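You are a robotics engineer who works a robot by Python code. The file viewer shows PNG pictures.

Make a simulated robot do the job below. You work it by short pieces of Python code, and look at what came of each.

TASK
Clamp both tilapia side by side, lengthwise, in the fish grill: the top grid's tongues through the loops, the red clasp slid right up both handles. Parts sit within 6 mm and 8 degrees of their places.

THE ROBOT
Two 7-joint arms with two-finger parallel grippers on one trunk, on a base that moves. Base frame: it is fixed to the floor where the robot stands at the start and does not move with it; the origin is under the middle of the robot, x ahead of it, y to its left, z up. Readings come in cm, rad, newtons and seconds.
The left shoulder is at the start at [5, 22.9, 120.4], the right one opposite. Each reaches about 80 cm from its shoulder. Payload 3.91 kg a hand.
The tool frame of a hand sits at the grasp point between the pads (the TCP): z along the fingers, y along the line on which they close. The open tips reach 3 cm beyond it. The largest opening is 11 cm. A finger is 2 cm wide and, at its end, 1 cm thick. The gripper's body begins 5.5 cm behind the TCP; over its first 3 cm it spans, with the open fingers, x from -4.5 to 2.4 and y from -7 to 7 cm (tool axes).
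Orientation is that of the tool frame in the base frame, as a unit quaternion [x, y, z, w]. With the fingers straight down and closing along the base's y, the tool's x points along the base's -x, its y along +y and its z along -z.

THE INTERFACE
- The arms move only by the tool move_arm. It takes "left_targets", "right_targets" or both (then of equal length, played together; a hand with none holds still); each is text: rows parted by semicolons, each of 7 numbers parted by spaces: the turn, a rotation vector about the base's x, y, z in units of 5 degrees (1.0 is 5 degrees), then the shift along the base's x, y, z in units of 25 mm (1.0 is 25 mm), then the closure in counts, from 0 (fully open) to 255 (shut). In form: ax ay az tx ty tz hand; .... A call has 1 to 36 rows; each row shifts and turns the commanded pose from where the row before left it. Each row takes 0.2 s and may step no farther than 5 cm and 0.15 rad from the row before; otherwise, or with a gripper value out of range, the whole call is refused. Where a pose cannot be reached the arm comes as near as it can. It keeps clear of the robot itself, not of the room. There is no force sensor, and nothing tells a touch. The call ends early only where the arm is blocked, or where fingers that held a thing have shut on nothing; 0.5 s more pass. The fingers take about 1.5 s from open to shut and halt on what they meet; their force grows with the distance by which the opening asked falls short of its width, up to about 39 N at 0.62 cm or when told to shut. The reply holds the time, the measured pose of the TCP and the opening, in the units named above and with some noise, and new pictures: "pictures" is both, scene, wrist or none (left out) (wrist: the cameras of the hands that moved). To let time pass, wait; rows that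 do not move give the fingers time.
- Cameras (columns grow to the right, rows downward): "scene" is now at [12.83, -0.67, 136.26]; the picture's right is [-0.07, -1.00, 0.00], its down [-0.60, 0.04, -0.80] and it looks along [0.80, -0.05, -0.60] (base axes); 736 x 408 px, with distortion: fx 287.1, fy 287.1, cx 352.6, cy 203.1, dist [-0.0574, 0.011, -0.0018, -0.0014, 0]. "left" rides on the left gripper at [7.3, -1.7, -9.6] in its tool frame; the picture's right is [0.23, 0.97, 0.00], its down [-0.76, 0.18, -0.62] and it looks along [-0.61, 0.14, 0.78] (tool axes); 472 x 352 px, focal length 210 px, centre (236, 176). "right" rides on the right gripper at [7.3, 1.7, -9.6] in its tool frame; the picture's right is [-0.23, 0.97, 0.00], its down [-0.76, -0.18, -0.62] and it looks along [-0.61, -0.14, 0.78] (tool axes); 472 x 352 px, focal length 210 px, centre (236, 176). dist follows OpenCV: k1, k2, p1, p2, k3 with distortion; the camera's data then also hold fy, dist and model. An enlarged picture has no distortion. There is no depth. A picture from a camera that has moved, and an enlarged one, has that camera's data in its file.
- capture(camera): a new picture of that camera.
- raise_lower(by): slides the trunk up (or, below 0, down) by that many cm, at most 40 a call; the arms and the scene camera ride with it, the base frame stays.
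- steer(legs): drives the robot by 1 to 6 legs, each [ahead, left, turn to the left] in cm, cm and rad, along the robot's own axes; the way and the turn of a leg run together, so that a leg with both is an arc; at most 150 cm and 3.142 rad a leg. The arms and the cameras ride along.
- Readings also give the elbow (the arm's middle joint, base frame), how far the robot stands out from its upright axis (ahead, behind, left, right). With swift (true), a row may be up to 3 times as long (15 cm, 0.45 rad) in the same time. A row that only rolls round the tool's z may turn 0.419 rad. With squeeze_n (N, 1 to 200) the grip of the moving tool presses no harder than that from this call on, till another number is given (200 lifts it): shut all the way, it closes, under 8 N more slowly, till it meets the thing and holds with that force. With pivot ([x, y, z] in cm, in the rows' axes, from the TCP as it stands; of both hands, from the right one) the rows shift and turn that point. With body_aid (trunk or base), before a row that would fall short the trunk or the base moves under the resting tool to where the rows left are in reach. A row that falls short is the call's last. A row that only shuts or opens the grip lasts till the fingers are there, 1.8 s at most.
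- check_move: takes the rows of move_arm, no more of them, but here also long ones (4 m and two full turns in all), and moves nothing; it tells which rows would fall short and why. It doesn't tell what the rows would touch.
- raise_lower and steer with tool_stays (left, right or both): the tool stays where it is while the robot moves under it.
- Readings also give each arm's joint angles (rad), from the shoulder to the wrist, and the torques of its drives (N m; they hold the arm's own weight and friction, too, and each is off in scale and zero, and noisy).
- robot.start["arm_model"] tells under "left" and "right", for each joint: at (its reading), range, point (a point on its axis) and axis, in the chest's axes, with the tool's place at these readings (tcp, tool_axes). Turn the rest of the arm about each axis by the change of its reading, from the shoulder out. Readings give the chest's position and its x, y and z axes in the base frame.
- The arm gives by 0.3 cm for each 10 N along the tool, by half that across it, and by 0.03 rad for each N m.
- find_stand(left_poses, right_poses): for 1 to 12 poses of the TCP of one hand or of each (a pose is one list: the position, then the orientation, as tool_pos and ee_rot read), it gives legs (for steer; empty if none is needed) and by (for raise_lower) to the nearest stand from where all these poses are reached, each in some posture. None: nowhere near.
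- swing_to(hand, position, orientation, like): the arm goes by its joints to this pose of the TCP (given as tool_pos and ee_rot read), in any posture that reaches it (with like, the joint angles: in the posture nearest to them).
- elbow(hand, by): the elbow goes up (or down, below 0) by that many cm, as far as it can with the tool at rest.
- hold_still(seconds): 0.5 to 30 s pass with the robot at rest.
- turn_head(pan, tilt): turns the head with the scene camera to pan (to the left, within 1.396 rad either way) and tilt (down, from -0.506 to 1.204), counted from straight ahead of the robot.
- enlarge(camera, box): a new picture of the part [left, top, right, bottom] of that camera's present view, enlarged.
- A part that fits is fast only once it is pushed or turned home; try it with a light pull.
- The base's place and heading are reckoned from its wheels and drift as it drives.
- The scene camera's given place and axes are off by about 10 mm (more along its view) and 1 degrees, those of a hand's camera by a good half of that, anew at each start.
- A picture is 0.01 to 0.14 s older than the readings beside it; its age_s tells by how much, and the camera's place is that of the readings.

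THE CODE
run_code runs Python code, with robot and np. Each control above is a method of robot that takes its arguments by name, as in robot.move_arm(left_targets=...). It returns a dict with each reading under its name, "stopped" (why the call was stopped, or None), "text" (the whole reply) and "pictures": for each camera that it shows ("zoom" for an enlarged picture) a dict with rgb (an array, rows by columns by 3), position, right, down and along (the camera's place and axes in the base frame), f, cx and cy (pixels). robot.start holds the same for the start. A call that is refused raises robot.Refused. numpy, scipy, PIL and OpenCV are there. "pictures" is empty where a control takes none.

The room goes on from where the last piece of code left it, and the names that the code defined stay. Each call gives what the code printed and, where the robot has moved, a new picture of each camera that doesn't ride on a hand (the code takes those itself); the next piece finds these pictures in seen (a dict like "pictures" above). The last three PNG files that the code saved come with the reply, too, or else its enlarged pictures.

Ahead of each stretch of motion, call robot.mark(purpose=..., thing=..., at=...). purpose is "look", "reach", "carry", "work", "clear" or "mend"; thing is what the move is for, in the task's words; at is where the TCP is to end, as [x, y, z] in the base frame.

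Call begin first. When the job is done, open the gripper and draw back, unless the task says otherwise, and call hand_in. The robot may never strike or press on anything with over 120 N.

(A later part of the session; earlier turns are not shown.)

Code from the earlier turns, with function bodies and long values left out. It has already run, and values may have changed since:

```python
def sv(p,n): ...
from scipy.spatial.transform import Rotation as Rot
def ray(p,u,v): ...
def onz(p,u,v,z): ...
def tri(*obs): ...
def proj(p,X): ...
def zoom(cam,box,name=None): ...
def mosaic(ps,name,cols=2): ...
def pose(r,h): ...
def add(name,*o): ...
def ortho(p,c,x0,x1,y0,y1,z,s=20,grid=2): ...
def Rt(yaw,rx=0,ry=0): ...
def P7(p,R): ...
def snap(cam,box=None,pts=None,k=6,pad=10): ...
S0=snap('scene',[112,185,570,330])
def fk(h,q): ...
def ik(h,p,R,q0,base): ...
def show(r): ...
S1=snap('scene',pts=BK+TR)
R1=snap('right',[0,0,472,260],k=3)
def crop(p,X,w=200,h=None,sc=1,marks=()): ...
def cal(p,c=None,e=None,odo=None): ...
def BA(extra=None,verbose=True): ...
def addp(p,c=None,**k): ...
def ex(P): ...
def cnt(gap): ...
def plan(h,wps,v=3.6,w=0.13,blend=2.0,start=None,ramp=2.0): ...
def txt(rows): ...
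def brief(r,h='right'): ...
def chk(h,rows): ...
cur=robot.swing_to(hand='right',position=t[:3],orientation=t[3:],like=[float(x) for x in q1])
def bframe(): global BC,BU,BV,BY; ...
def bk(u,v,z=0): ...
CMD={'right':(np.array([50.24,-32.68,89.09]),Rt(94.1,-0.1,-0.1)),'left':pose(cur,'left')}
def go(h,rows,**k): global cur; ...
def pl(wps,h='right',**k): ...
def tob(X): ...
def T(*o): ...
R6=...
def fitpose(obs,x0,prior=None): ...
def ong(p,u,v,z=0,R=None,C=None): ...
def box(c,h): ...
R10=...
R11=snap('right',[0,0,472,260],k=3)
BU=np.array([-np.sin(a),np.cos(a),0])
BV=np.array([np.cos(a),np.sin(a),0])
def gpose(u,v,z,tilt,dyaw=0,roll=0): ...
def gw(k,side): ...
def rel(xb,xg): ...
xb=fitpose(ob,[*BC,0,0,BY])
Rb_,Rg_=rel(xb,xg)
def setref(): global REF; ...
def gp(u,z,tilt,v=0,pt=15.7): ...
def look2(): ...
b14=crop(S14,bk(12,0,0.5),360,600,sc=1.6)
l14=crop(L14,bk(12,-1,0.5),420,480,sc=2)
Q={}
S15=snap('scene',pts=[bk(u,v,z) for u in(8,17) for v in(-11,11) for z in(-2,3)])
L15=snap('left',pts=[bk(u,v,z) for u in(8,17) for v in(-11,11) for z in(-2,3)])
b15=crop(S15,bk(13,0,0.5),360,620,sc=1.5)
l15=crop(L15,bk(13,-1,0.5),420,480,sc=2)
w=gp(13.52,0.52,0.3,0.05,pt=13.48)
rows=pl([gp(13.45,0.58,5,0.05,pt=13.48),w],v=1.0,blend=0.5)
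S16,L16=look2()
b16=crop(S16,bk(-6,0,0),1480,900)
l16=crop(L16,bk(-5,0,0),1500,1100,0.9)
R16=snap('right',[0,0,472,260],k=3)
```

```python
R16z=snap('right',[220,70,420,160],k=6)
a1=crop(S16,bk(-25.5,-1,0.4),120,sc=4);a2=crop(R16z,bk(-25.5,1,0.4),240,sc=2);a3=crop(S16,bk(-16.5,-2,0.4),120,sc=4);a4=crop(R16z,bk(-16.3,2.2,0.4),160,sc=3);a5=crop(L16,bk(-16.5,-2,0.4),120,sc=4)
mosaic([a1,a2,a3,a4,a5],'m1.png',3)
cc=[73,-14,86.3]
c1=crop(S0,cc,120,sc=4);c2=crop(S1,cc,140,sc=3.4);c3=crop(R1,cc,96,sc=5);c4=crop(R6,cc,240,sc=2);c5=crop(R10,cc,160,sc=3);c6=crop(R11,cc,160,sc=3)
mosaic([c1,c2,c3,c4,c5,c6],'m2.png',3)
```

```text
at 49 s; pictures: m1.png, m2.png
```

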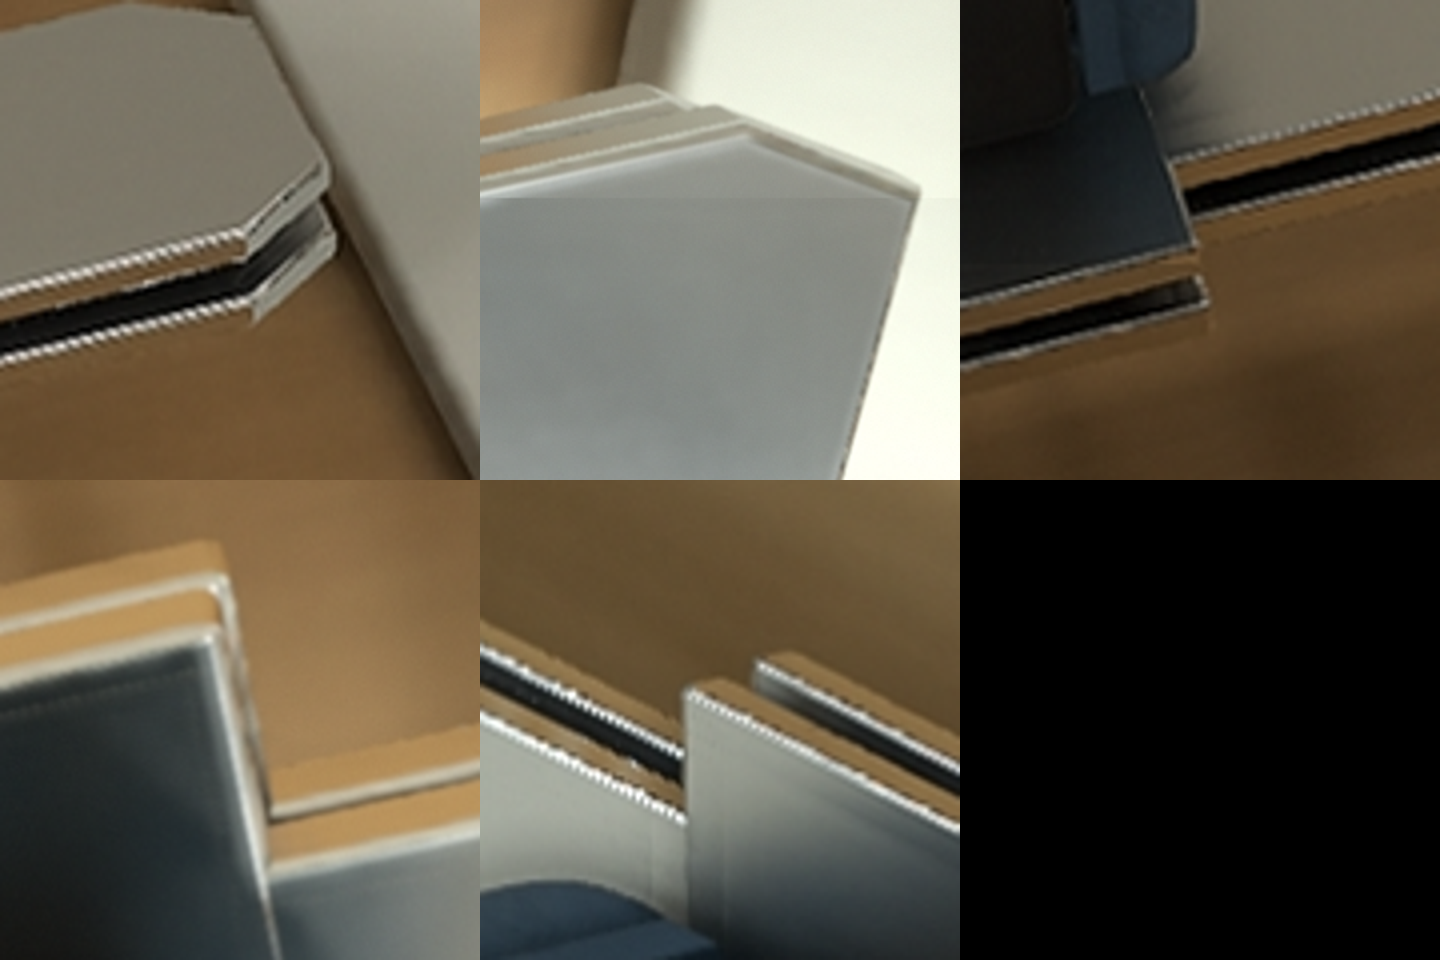

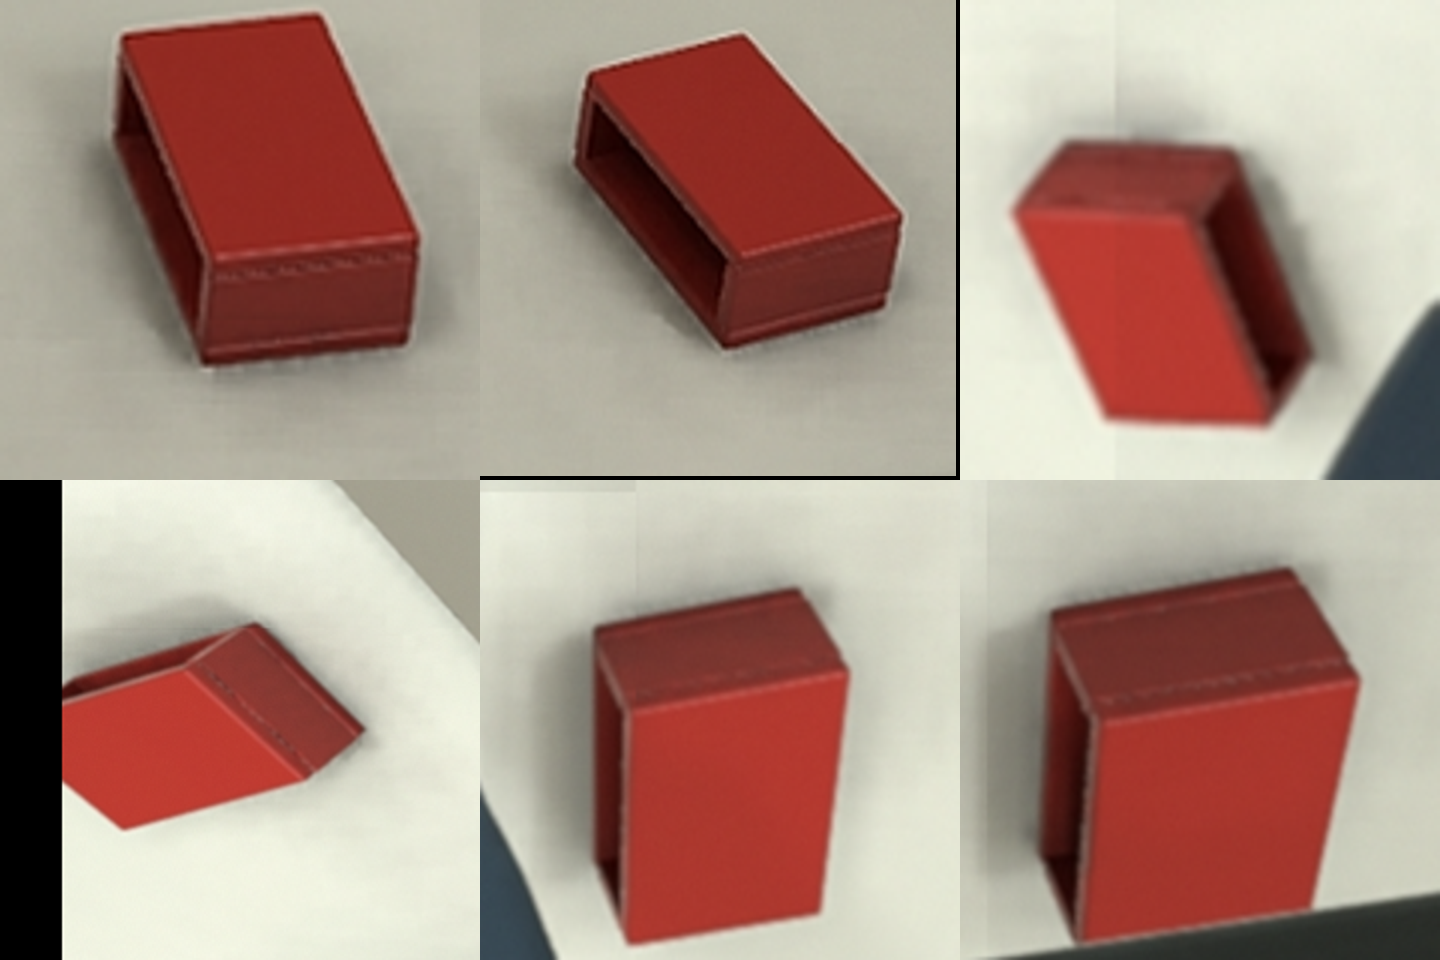

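```python
def offs(pairs):
    A=[];b=[]
    for p,X,lo,up in pairs:
        q=cal(p);J=np.array([(proj(q,X+0.5*d)-proj(q,X))/0.5 for d in(BU,BV,np.array([0,0,1.]))]).T;sc_=((X-q['position'])@q['along'])/q['f']
        A.append(J*sc_);b.append((np.array(up)-lo)*sc_)
    A=np.vstack(A);b=np.concatenate(b);x=np.linalg.lstsq(A,b,rcond=None)[0];print('du,dv,dz',x.round(2),'res',(A@x-b).round(2));return x
offs([(a1,bk(-25.5,-1.6,.2),(255,297),(245,232)),(a2,bk(-25.5,1.6,.2),(668,100),(748,125))])
offs([(a3,bk(-16.5,-2.5,.2),(1206,301),(1194,246)),(a4,bk(-16.5,2.5,.2),(227,577),(213,631)),(a5,bk(-16.5,-2.5,.2),(758,660),(689,689))])
offs([(a1,bk(-25.5,-1.6,.5),(248,260),(245,232)),(a2,bk(-25.5,1.6,.5),(715,104),(748,125))])
def cm(sx,sy,sz): return lambda a:[sx*a[0]/2,sy*a[1]/2,sz*a[2]/2]
oc=[(c1,122,36,cm(1,1,1)),(c1,323,12,cm(1,-1,1)),(c1,419,236,cm(-1,-1,1)),(c1,208,257,cm(-1,1,1)),(c1,203,366,cm(-1,1,-1)),(c1,408,343,cm(-1,-1,-1)),(c1,112,140,cm(1,1,-1)),
(c2,589-480,73,cm(1,1,1)),(c2,745-480,32,cm(1,-1,1)),(c2,903-480,213,cm(-1,-1,1)),(c2,733-480,257,cm(-1,1,1)),(c2,724-480,350,cm(-1,1,-1)),(c2,885-480,307,cm(-1,-1,-1)),(c2,574-480,165,cm(1,1,-1)),
(c3,1012-960,211,cm(-1,-1,1)),(c3,1195-960,217,cm(-1,1,1)),(c3,1270-960,429,cm(1,1,1)),(c3,1106-960,420,cm(1,-1,1)),(c3,1066-960,141,cm(-1,-1,-1)),(c3,1236-960,148,cm(-1,1,-1)),(c3,1314-960,357,cm(1,1,-1)),
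(c4,185,667-480,cm(-1,-1,1)),(c4,308,779-480,cm(-1,1,1)),(c4,124,831-480,cm(1,1,1)),(c4,257,622-480,cm(-1,-1,-1)),(c4,366,731-480,cm(-1,1,-1)),
(c5,628-480,712-480,cm(-1,-1,1)),(c5,850-480,669-480,cm(-1,1,1)),(c5,820-480,913-480,cm(1,1,1)),(c5,628-480,946-480,cm(1,-1,1)),(c5,593-480,628-480,cm(-1,-1,-1)),(c5,800-480,587-480,cm(-1,1,-1)),
(c6,1097-960,719-480,cm(-1,-1,1)),(c6,1361-960,677-480,cm(-1,1,1)),(c6,1050-960,609-480,cm(-1,-1,-1)),(c6,1293-960,567-480,cm(-1,1,-1))]
xc=fitpose(oc,[73,-14,86.3,0,0,3,4.2,2.4,1.5],prior=lambda x:x[3:5]*10);print(xc.round(2))
```

```text
du,dv,dz [0.05 0.13 0.73] res [ 0.01 -0.01 -0.01  0.  ]
du,dv,dz [0.05 0.08 0.67] res [-0.01 -0.02  0.04  0.01  0.03 -0.01]
du,dv,dz [0.03 0.02 0.34] res [-0.  0.  0. -0.]
res cm [-0.02 -0.04 -0.02 -0.01  0.01 -0.01  0.03  0.01 -0.03 -0.03 -0.   -0.03
 -0.   -0.05 -0.06  0.01 -0.02  0.04 -0.03  0.05  0.06  0.03 -0.04 -0.
 -0.03  0.01 -0.04 -0.02 -0.02 -0.1  -0.1  -0.07  0.04 -0.08 -0.01 -0.06
 -0.01 -0.11  0.03 -0.09  0.06 -0.09 -0.02  0.02 -0.05  0.03 -0.06 -0.03
 -0.05 -0.03 -0.02 -0.02  0.02 -0.03 -0.01  0.01 -0.04 -0.   -0.07 -0.02
 -0.02 -0.03 -0.01 -0.    0.08  0.1   0.06  0.1   0.03  0.09  0.06  0.09
 -0.   -0.  ]
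[ 73.39 -14.27  86.78  -0.    -0.     5.28   4.06   2.38   1.53]
at 49 s; pictures: none, as the robot has not moved
```

```python
p,R=CMD['right']
dR=Rot.from_rotvec(np.radians(0.35)*BV+np.radians(-0.2)*np.array([0,0,1])).as_matrix()
rows=pl([(p-0.09*BV-0.03*BU+[0,0,-0.32],dR@R)],v=1.0)
go('right',rows)
def hl():
    Sx=snap('scene',pts=[bk(u,v,z) for u in(-30,-12) for v in(-4,4) for z in(-1,4)]);Rx=snap('right',[220,70,420,160],k=6)
    return Sx,Rx
S17,R17=hl();PK=pose(cur,'right')
a1=crop(S17,bk(-25.5,-1,0.4),120,sc=4);a2=crop(R17,bk(-25.5,1,0.4),240,sc=2);a3=crop(S17,bk(-16.5,-2,0.4),120,sc=4);a4=crop(R17,bk(-16.3,2.2,0.4),160,sc=3)
mosaic([a1,a2,a3,a4],'m1.png',2)
```

```text
right t 49.9 stop None p [62.17 14.5  94.47] yaw,rx,ry [-176.2    0.2    0.4] gap 1.75 
  q [1.257, 0.817, -1.346, 1.618, 1.363, -1.574, -2.039] tau [14.35, 1.34, 6.79, 0.65, 0.22, -0.13, 0.07] el [48.7, -12.26, 113.77] chest [7.15, 18.09, 120.5]
  cmd [62.01 14.48 94.47] [-176.3    0.     0.4]
at 50 s; pictures: scene, m1.png
```

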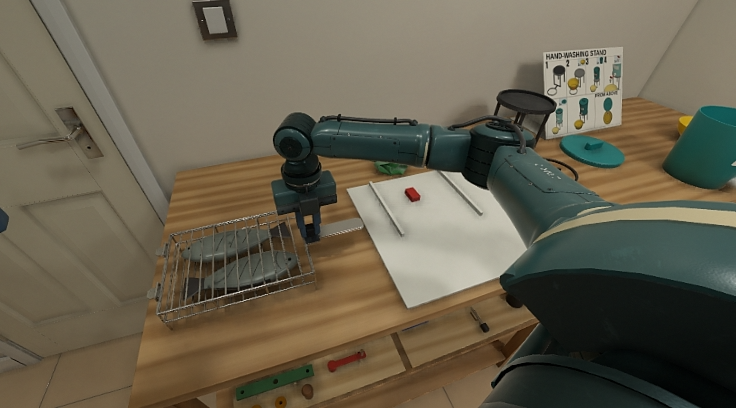

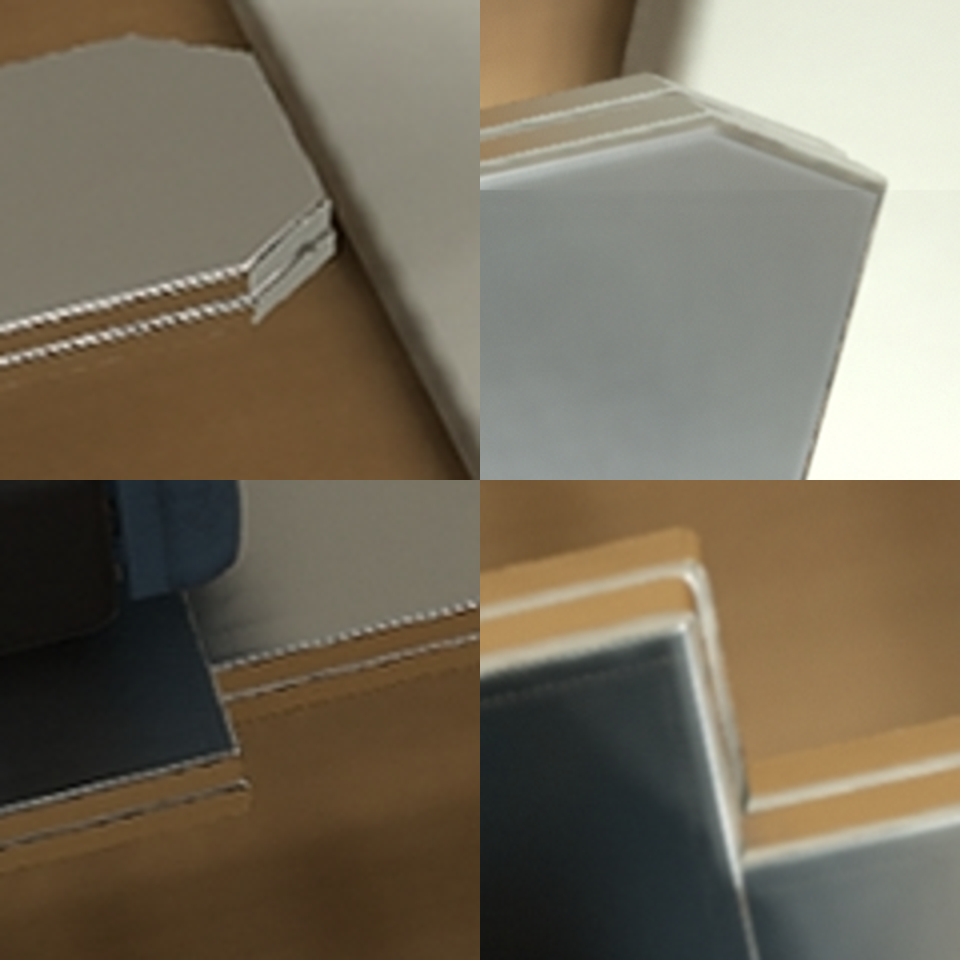

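```python
offs([(a1,bk(-25.5,-1.6,.2),(255,299),(247,268)),(a2,bk(-25.5,1.6,.2),(672,88),(715,117))])
p,R=CMD['right']
robot.mark(purpose='clear',thing='top grid',at=[float(x) for x in p+[0,0,4]])
go('right',[np.r_[np.zeros(6),round(cnt(3.0))]])
cy=5.3;cu=np.array([-np.sin(np.radians(cy)),np.cos(np.radians(cy)),0])
pc=np.array([73.35,-14.25,89.2])-0.4*cu
robot.mark(purpose='reach',thing='red clasp',at=[float(x) for x in pc])
rows=pl([(p+[0,0,4.5],R,cnt(3.6)),(pc+[-1,3,8.5],Rt(90+cy+6),cnt(6)),(pc+[0,0,3.5],Rt(90+cy))],blend=1.3)
chk('right',rows)
go('right',rows)
R18=snap('right',[0,0,472,260],k=3)
Rc_=Rot.from_euler('z',xc[5],degrees=True).as_matrix();cb=[xc[:3]+Rc_@m for m in box([0,0,0],xc[6:]/2)]
r18=crop(R18,xc[:3],700,560,sc=1.5,marks=cb);sv(r18,'m1.png')
S18=snap('scene',pts=[bk(u,v,z) for u in(-30,17) for v in(-11,11) for z in(-4,4)]);b18=crop(S18,bk(-5,0,0),1480,800);sv(b18,'m2.png')
a18=crop(S18,bk(-25.5,-1,0.4),120,sc=4);sv(a18,'m3.png')
```

```text
du,dv,dz [0.06 0.01 0.43] res [ 0.02 -0.02 -0.02  0.  ]
right t 50.5 stop None p [62.06 14.62 94.51] yaw,rx,ry [-176.1    0.2    0.4] gap 3.08 
  q [1.255, 0.817, -1.346, 1.616, 1.361, -1.573, -2.039] tau [14.05, 2.02, 7.05, 0.76, 0.22, -0.15, 0.01] el [48.8, -12.27, 113.88] chest [7.15, 18.09, 120.49]
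  cmd [62.01 14.48 94.47] [-176.3    0.     0.4]
16 every row is in reach
right t 54.3 stop None p [ 73.52 -14.49  92.81] yaw,rx,ry [95.7 -0.   0.2] gap 5.93 
  q [1.187, 1.117, -1.25, 1.007, 1.445, -1.463, -1.403] tau [12.22, 5.64, 6.03, 0.58, -0.03, -0.16, 0.05] el [44.22, -20.32, 115.17] chest [7.14, 18.09, 120.49]
  cmd [ 73.39 -14.65  92.7 ] [95.3  0.   0. ]
at 54 s; pictures: scene, m1.png, m2.png, m3.png
```

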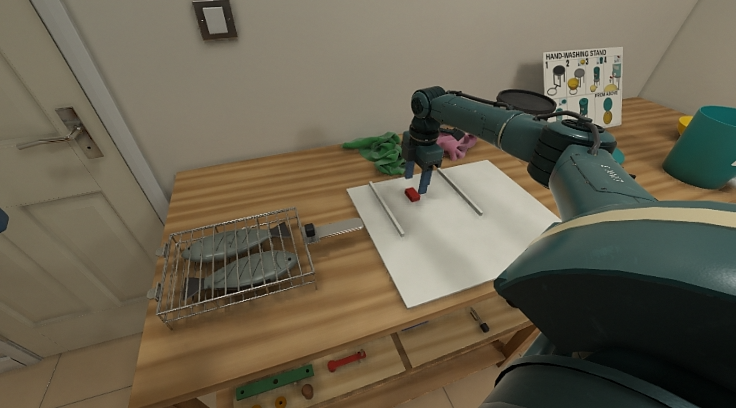

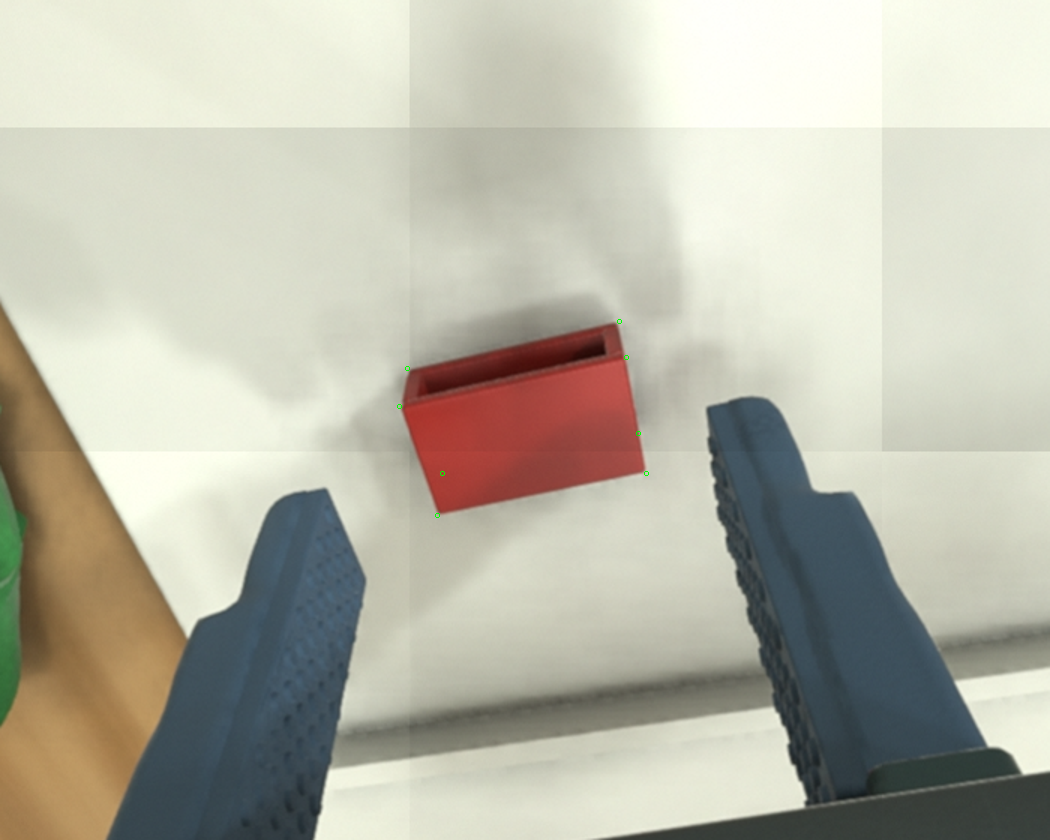

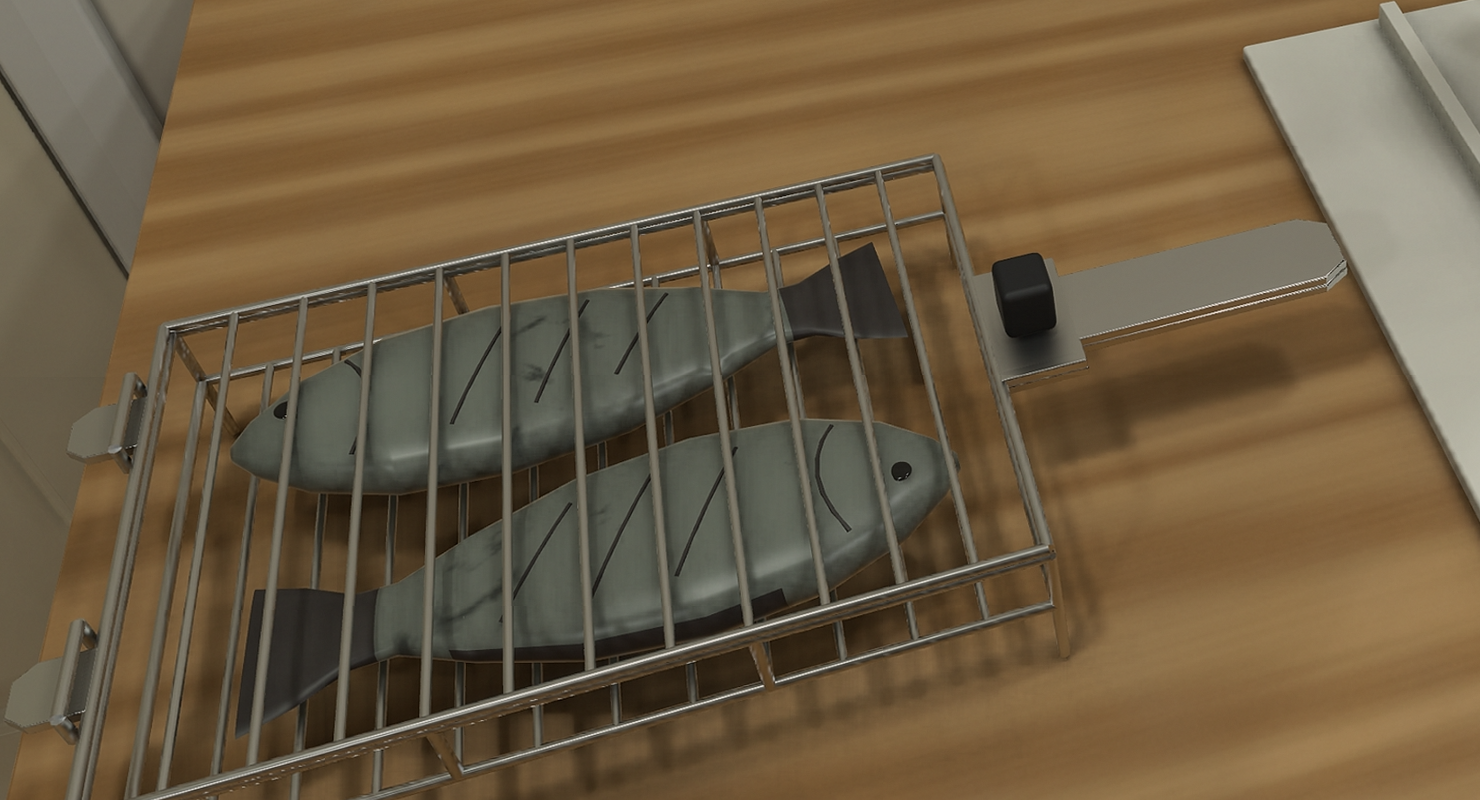

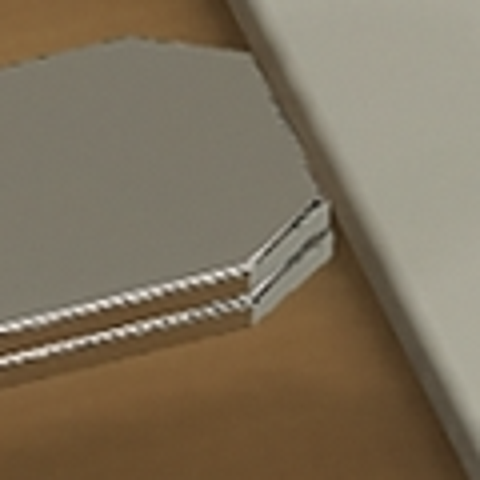

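```python
rz=snap('right',pts=cb,k=6);sz=snap('scene',pts=cb,k=6)
mosaic([crop(rz,xc[:3],420,300,sc=2),crop(sz,xc[:3],140,120,sc=5)],'m1.png')
rows=pl([(pc+[-0.08,-0.1,-0.05],Rt(95.0),cnt(5.2))],v=1.5)
rows.append(np.r_[np.zeros(6),255])
go('right',rows,squeeze_n=30)
PC=pose(cur,'right')
R19=snap('right',pts=cb,k=6,pad=30);S19=snap('scene',pts=cb,k=6)
r19=crop(R19,xc[:3],600,440,sc=1.5);s19=crop(S19,xc[:3],140,165,sc=4);mosaic([r19,s19],'m2.png')
```

```text
right t 56.5 stop None p [ 73.25 -14.66  89.15] yaw,rx,ry [95.4 -0.   0.2] gap 4.01 
  q [1.119, 1.087, -1.25, 0.96, 1.449, -1.388, -1.419] tau [11.87, 5.22, 5.58, 0.7, 0.01, -0.07, 0.08] el [44.31, -19.95, 113.95] chest [7.14, 18.09, 120.49]
  cmd [ 73.31 -14.75  89.15] [95.  0.  0.]
at 57 s; pictures: scene, m1.png, m2.png
```

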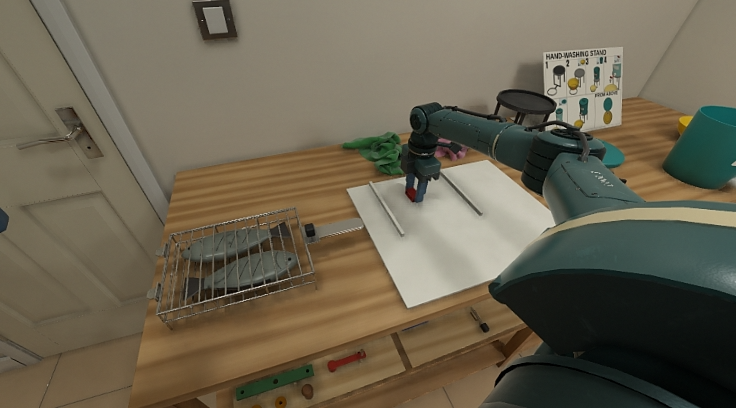

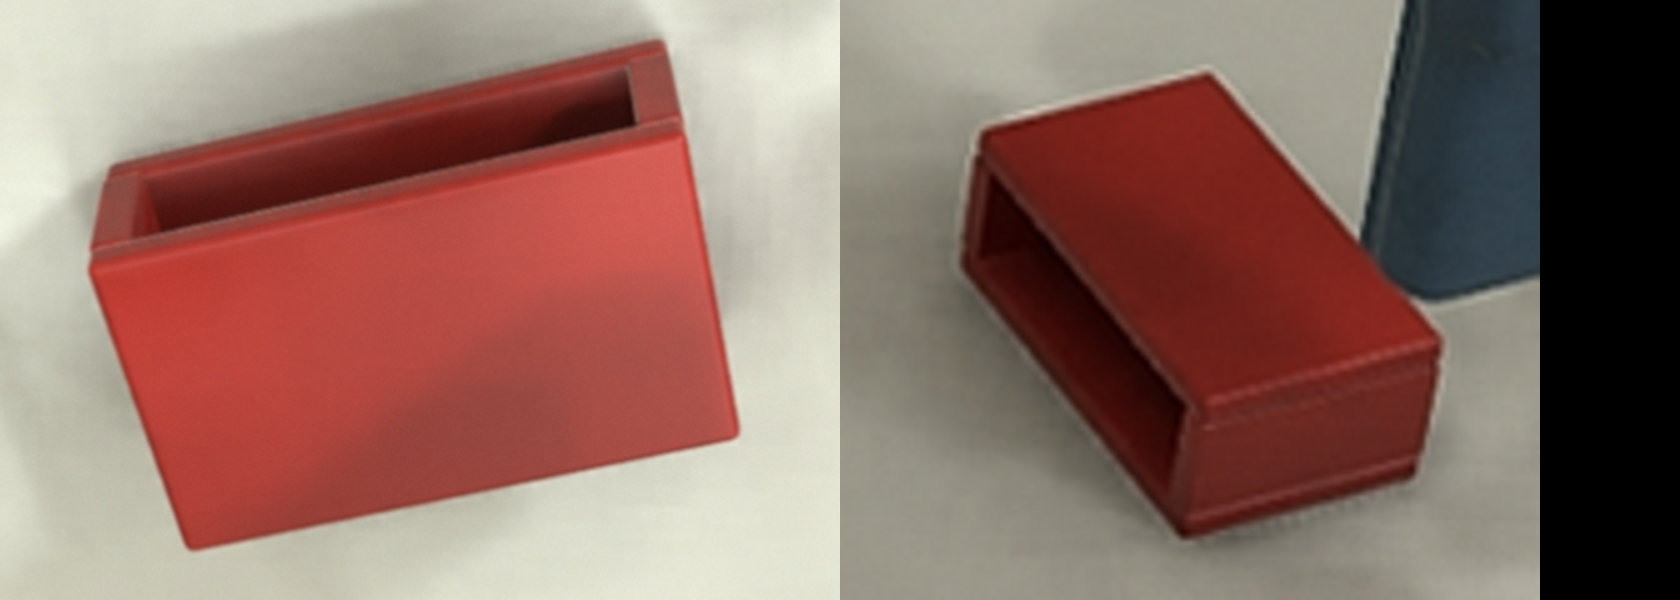

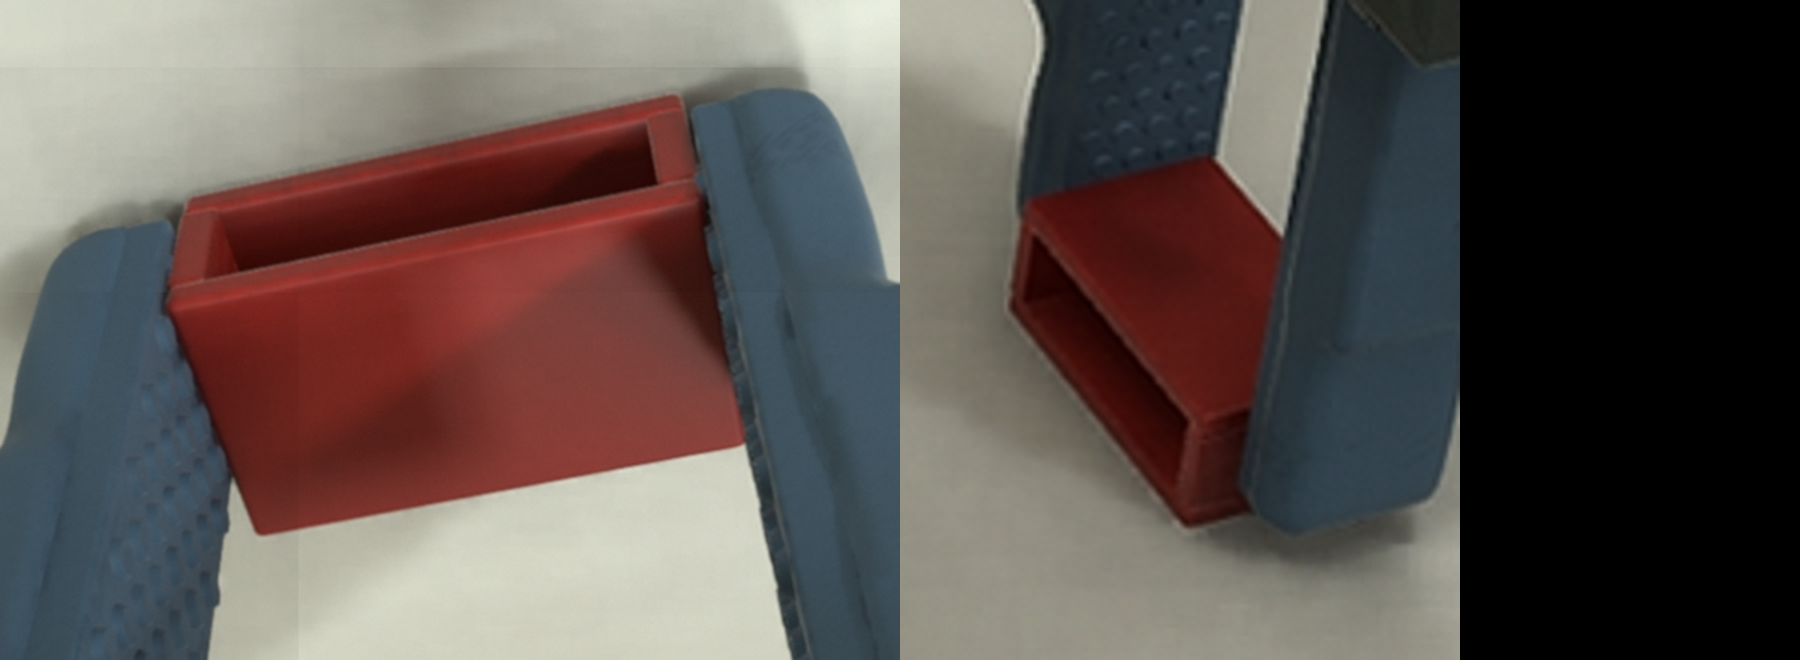

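```python
CD=[4.02,2.38,1.52]
def cq(sx,sy,sz): return [sx*CD[0]/2,sy*CD[1]/2,sz*CD[2]/2]
o19=[(r19,189,197,cq(1,-1,-1)),(r19,681,92,cq(-1,-1,-1)),(r19,166,310,cq(1,-1,1)),(r19,701,195,cq(-1,-1,1)),(r19,258,537,cq(1,1,1)),(r19,746,442,cq(-1,1,1)),
(s19,1026-900,203,cq(1,1,1)),(s19,1213-900,154,cq(1,-1,1)),(s19,1198-900,418,cq(-1,1,1)),(s19,1186-900,530,cq(-1,1,-1)),(s19,1008-900,310,cq(1,1,-1))]
x19=fitpose(o19,xc[:6],prior=lambda x:x[3:5]*10);print(x19.round(2),'in tool',PC[1].T@(x19[:3]-PC[0]))
CT=PC[1].T@(x19[:3]-PC[0])
# top handle from the knob-grip pictures
for n,o in dict(tipF=[(a1,132,36),(a2,715-480,117)],endF=[(a1,252,53),(a2,885-480,186)]).items():
    X,e=T(*o);print(n,X,(Rb_.T@(X-xb[:3])).round(2),e)
BC=xb[:3].copy();BY=xb[5];a=np.radians(BY);BU=np.array([-np.sin(a),np.cos(a),0]);BV=np.array([np.cos(a),np.sin(a),0])
print(tob(PK[0]))
Rcl=Rt(BY+90-0.3)
def cp(u,v=0,z=0.2): return bk(u,v,z)-Rcl@CT   # u = clasp centre
print(cp(-28.7))
robot.mark(purpose='carry',thing='red clasp to the tips of both handles',at=[float(x) for x in cp(-28.6)])
p,R=CMD['right']
rows=pl([(p+[0,0,3.5],R),(cp(-32.5),Rcl),(cp(-28.7),Rcl)],v=2.8,blend=1.2)
go('right',rows)
HB=[bk(u,v,z) for u in(-31,-13) for v in(-4,4) for z in(-1,3)]
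R20=snap('right',pts=HB,k=4);S20=snap('scene',pts=HB,k=6)
r20=crop(R20,bk(-26.5,0,0.5),600,500,sc=2);s20=crop(S20,bk(-23,0,0.5),520,300,sc=2.8);sv(r20,'m1.png');sv(s20,'m2.png')
```

```text
res cm [ 0.01 -0.   -0.01  0.    0.02 -0.06  0.   -0.02  0.03 -0.02  0.    0.02
 -0.03 -0.01 -0.04  0.03  0.05  0.   -0.03 -0.06 -0.01 -0.03 -0.   -0.  ]
[ 73.26 -14.38  86.8   -0.    -0.     5.4 ] in tool [-0.27704168 -0.04149852  2.35374999]
tipF [64.42  4.19 91.21] [  1.61 -25.36   0.49] [0.07, 0.07]
endF [63.89  3.19 91.23] [  1.02 -26.32   0.5 ] [0.08, 0.08]
[-14.92   0.04   3.73]
[63.00657264  0.4686648  93.29520753]
right t 59.2 stop None p [63.05  0.73 93.3 ] yaw,rx,ry [93.8  0.1 -0.1] gap 4.0 
  q [1.164, 1.169, -1.306, 1.695, 1.403, -1.48, -0.73] tau [10.59, 4.53, 6.87, 0.56, 0.15, -0.06, 0.0] el [43.08, -22.02, 115.38] chest [7.09, 18.06, 120.38]
  cmd [63.01  0.47 93.3 ] [93.5  0.   0. ]
at 59 s; pictures: scene, m1.png, m2.png
```

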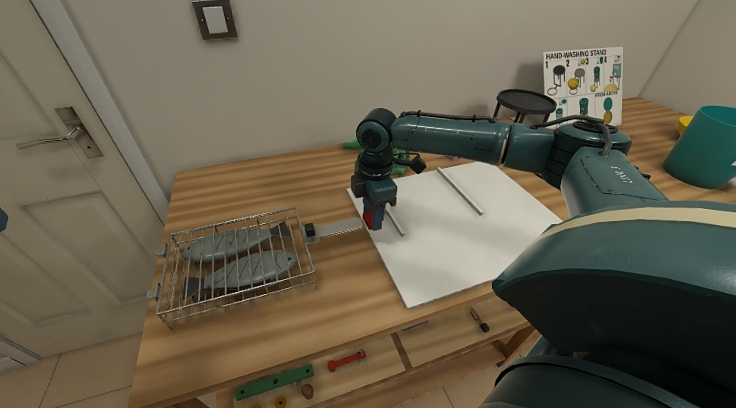

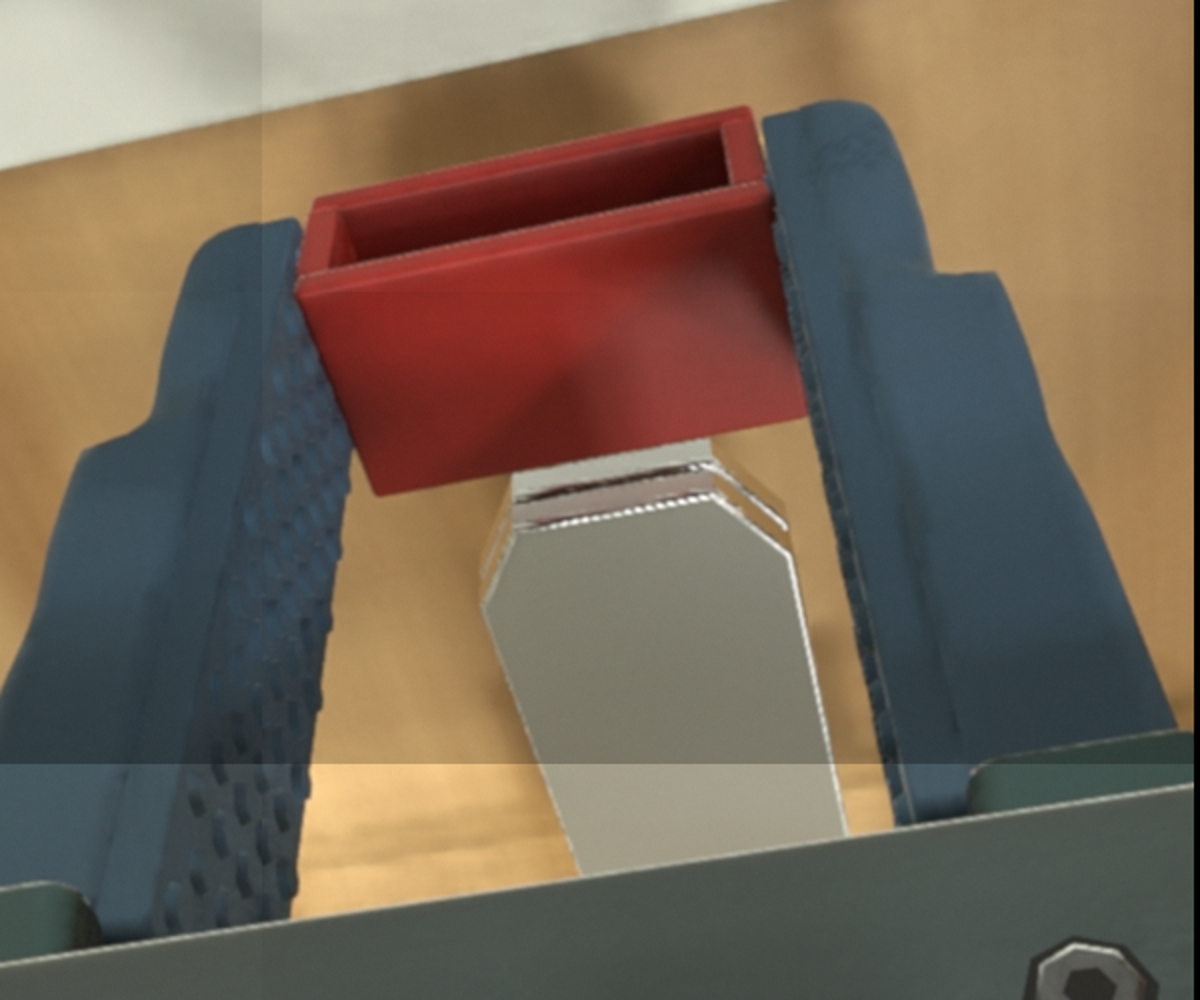

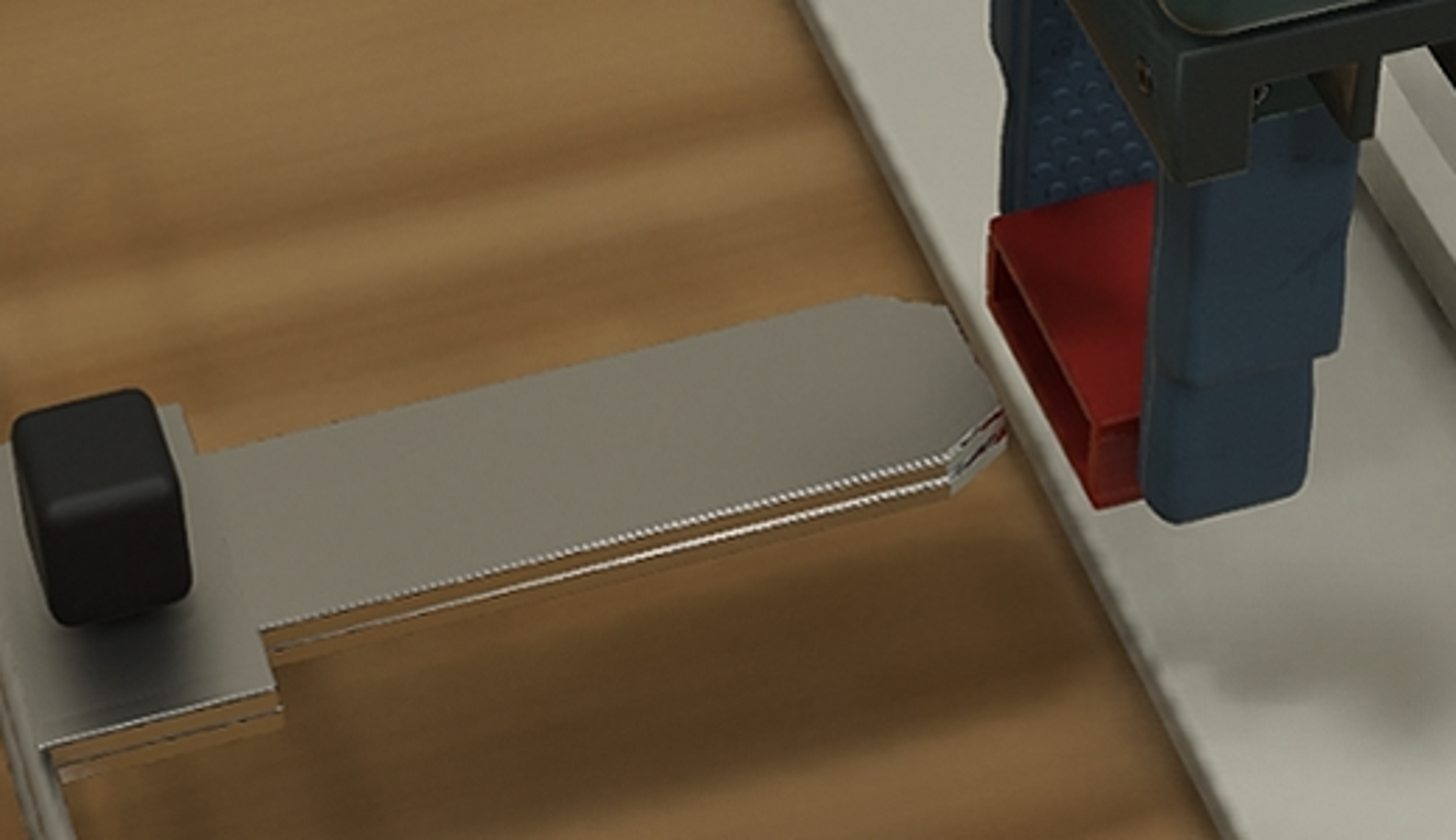

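```python
Q={}
for n,o in dict(cF=[(r20,377,498),(s20,990,220)],cN=[(r20,810,416),(s20,1098,425)],eF=[(r20,515,529),(s20,947,306)],eN=[(r20,713,494),(s20,1003,405)],hF=[(r20,482,607),(s20,866,294)],hN=[(r20,792,553),(s20,946,457)]).items():
    X,e=T(*o);Q[n]=tob(X);print(n,Q[n],e)
oc20=[(r20,377,498,cq(1,1,1)),(r20,810,416,cq(-1,1,1)),(r20,294,291,cq(1,-1,1)),(r20,771,191,cq(-1,-1,1)),(r20,315,198,cq(1,-1,-1)),(r20,750,104,cq(-1,-1,-1)),
(s20,990,220,cq(1,1,1)),(s20,1098,425,cq(-1,1,1)),(s20,1094,509,cq(-1,1,-1)),(s20,987,303,cq(1,1,-1))]
xc20=fitpose(oc20,[*bk(-28.5,0,.2),0,0,BY]);print(tob(xc20[:3]),xc20[3:].round(2))
oh=[(r20,515,529,lambda a:[a[0],0,.4]),(r20,713,494,lambda a:[-a[0],0,.4]),(r20,482,607,lambda a:[a[1],a[2],.4]),(r20,792,553,lambda a:[-a[1],a[2],.4]),
(s20,947,306,lambda a:[a[0],0,.4]),(s20,1003,405,lambda a:[-a[0],0,.4]),(s20,866,294,lambda a:[a[1],a[2],.4]),(s20,946,457,lambda a:[-a[1],a[2],.4]),(s20,951,496,lambda a:[-a[1],a[2],-.4]),
(s20,262,628,lambda a:[-a[1],10,.4]),(s20,199,455,lambda a:[a[1],10,.4]),(s20,276,688,[-2.5,10,.4]),(s20,180,403,[2.5,10,.4])]
xh=fitpose(oh,[*bk(-26.4,0,.2),0,0,BY,1,1.6,1],prior=lambda x:x[3:5]*10);print(tob(xh[:3]),xh[3:].round(2))
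for uv in[(482,607),(581,875),(792,553),(847,834)]: print(tob(onz(cal(r20),*uv,xh[2]+.4)))
```

```text
cF [-27.33   1.98   0.91] [0.04, 0.04]
cN [-27.33  -2.04   0.9 ] [0.06, 0.06]
eF [-26.35   0.92   0.59] [0.06, 0.06]
eN [-26.39  -1.04   0.62] [0.04, 0.04]
hF [-25.42   1.5    0.59] [0.04, 0.04]
hN [-25.4   -1.65   0.58] [0.05, 0.05]
res cm [-0.02  0.03 -0.03  0.05  0.   -0.01 -0.03  0.02 -0.02  0.02 -0.01  0.04
  0.05  0.02  0.06  0.04  0.    0.03  0.01  0.01]
[-28.51  -0.04   0.12] [-0.5   1.78  3.4 ]
res cm [-0.03  0.04 -0.02  0.03 -0.03  0.04 -0.05  0.05  0.07  0.03  0.02  0.04
  0.04  0.01  0.06 -0.01 -0.02  0.05 -0.05  0.02 -0.    0.01  0.01 -0.05
  0.02  0.05 -0.    0.  ]
[-26.39  -0.07   0.22] [-0.    0.    3.81  0.97  1.56  0.96]
[-25.48   1.45   0.62]
[-20.93   1.45   0.62]
[-25.49  -1.69   0.62]
[-20.96  -1.68   0.62]
at 59 s; pictures: none, as the robot has not moved
```

```python
p0c,R0c=CMD['right'];Rcl=Rt(BY+90-0.1)
def cs(u,dv=-0.04,dz=0.05): return p0c+(u+28.51)*BU+dv*BV+[0,0,dz]
robot.mark(purpose='work',thing='red clasp right up both handles',at=[float(x) for x in cs(-17.6)])
go('right',pl([(cs(-27.9),Rcl),(cs(-26.0),Rcl)],v=0.7,blend=0.2))
R21=snap('right',pts=HB,k=4);S21=snap('scene',pts=HB,k=6)
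mk=[xh[:3]+Rot.from_euler('z',xh[5],degrees=True).apply(m) for m in([-2.5,10,.4],[2.5,10,.4])]
r21=crop(R21,bk(-24,0,0.5),600,500,sc=2);s21=crop(S21,bk(-23,0,0.5),520,300,sc=2.8,marks=mk);sv(r21,'m1.png');sv(s21,'m2.png')
```

```text
right t 60.8 stop None p [62.93  3.07 93.48] yaw,rx,ry [93.8  0.1 -0.1] gap 4.0 
  q [1.171, 1.112, -1.302, 1.695, 1.388, -1.501, -0.675] tau [11.9, 3.49, 6.85, 0.59, 0.08, -0.11, 0.08] el [44.13, -20.75, 114.73] chest [7.08, 18.06, 120.38]
  cmd [62.8   2.97 93.35] [93.7  0.   0. ]
at 61 s; pictures: scene, m1.png, m2.png
```

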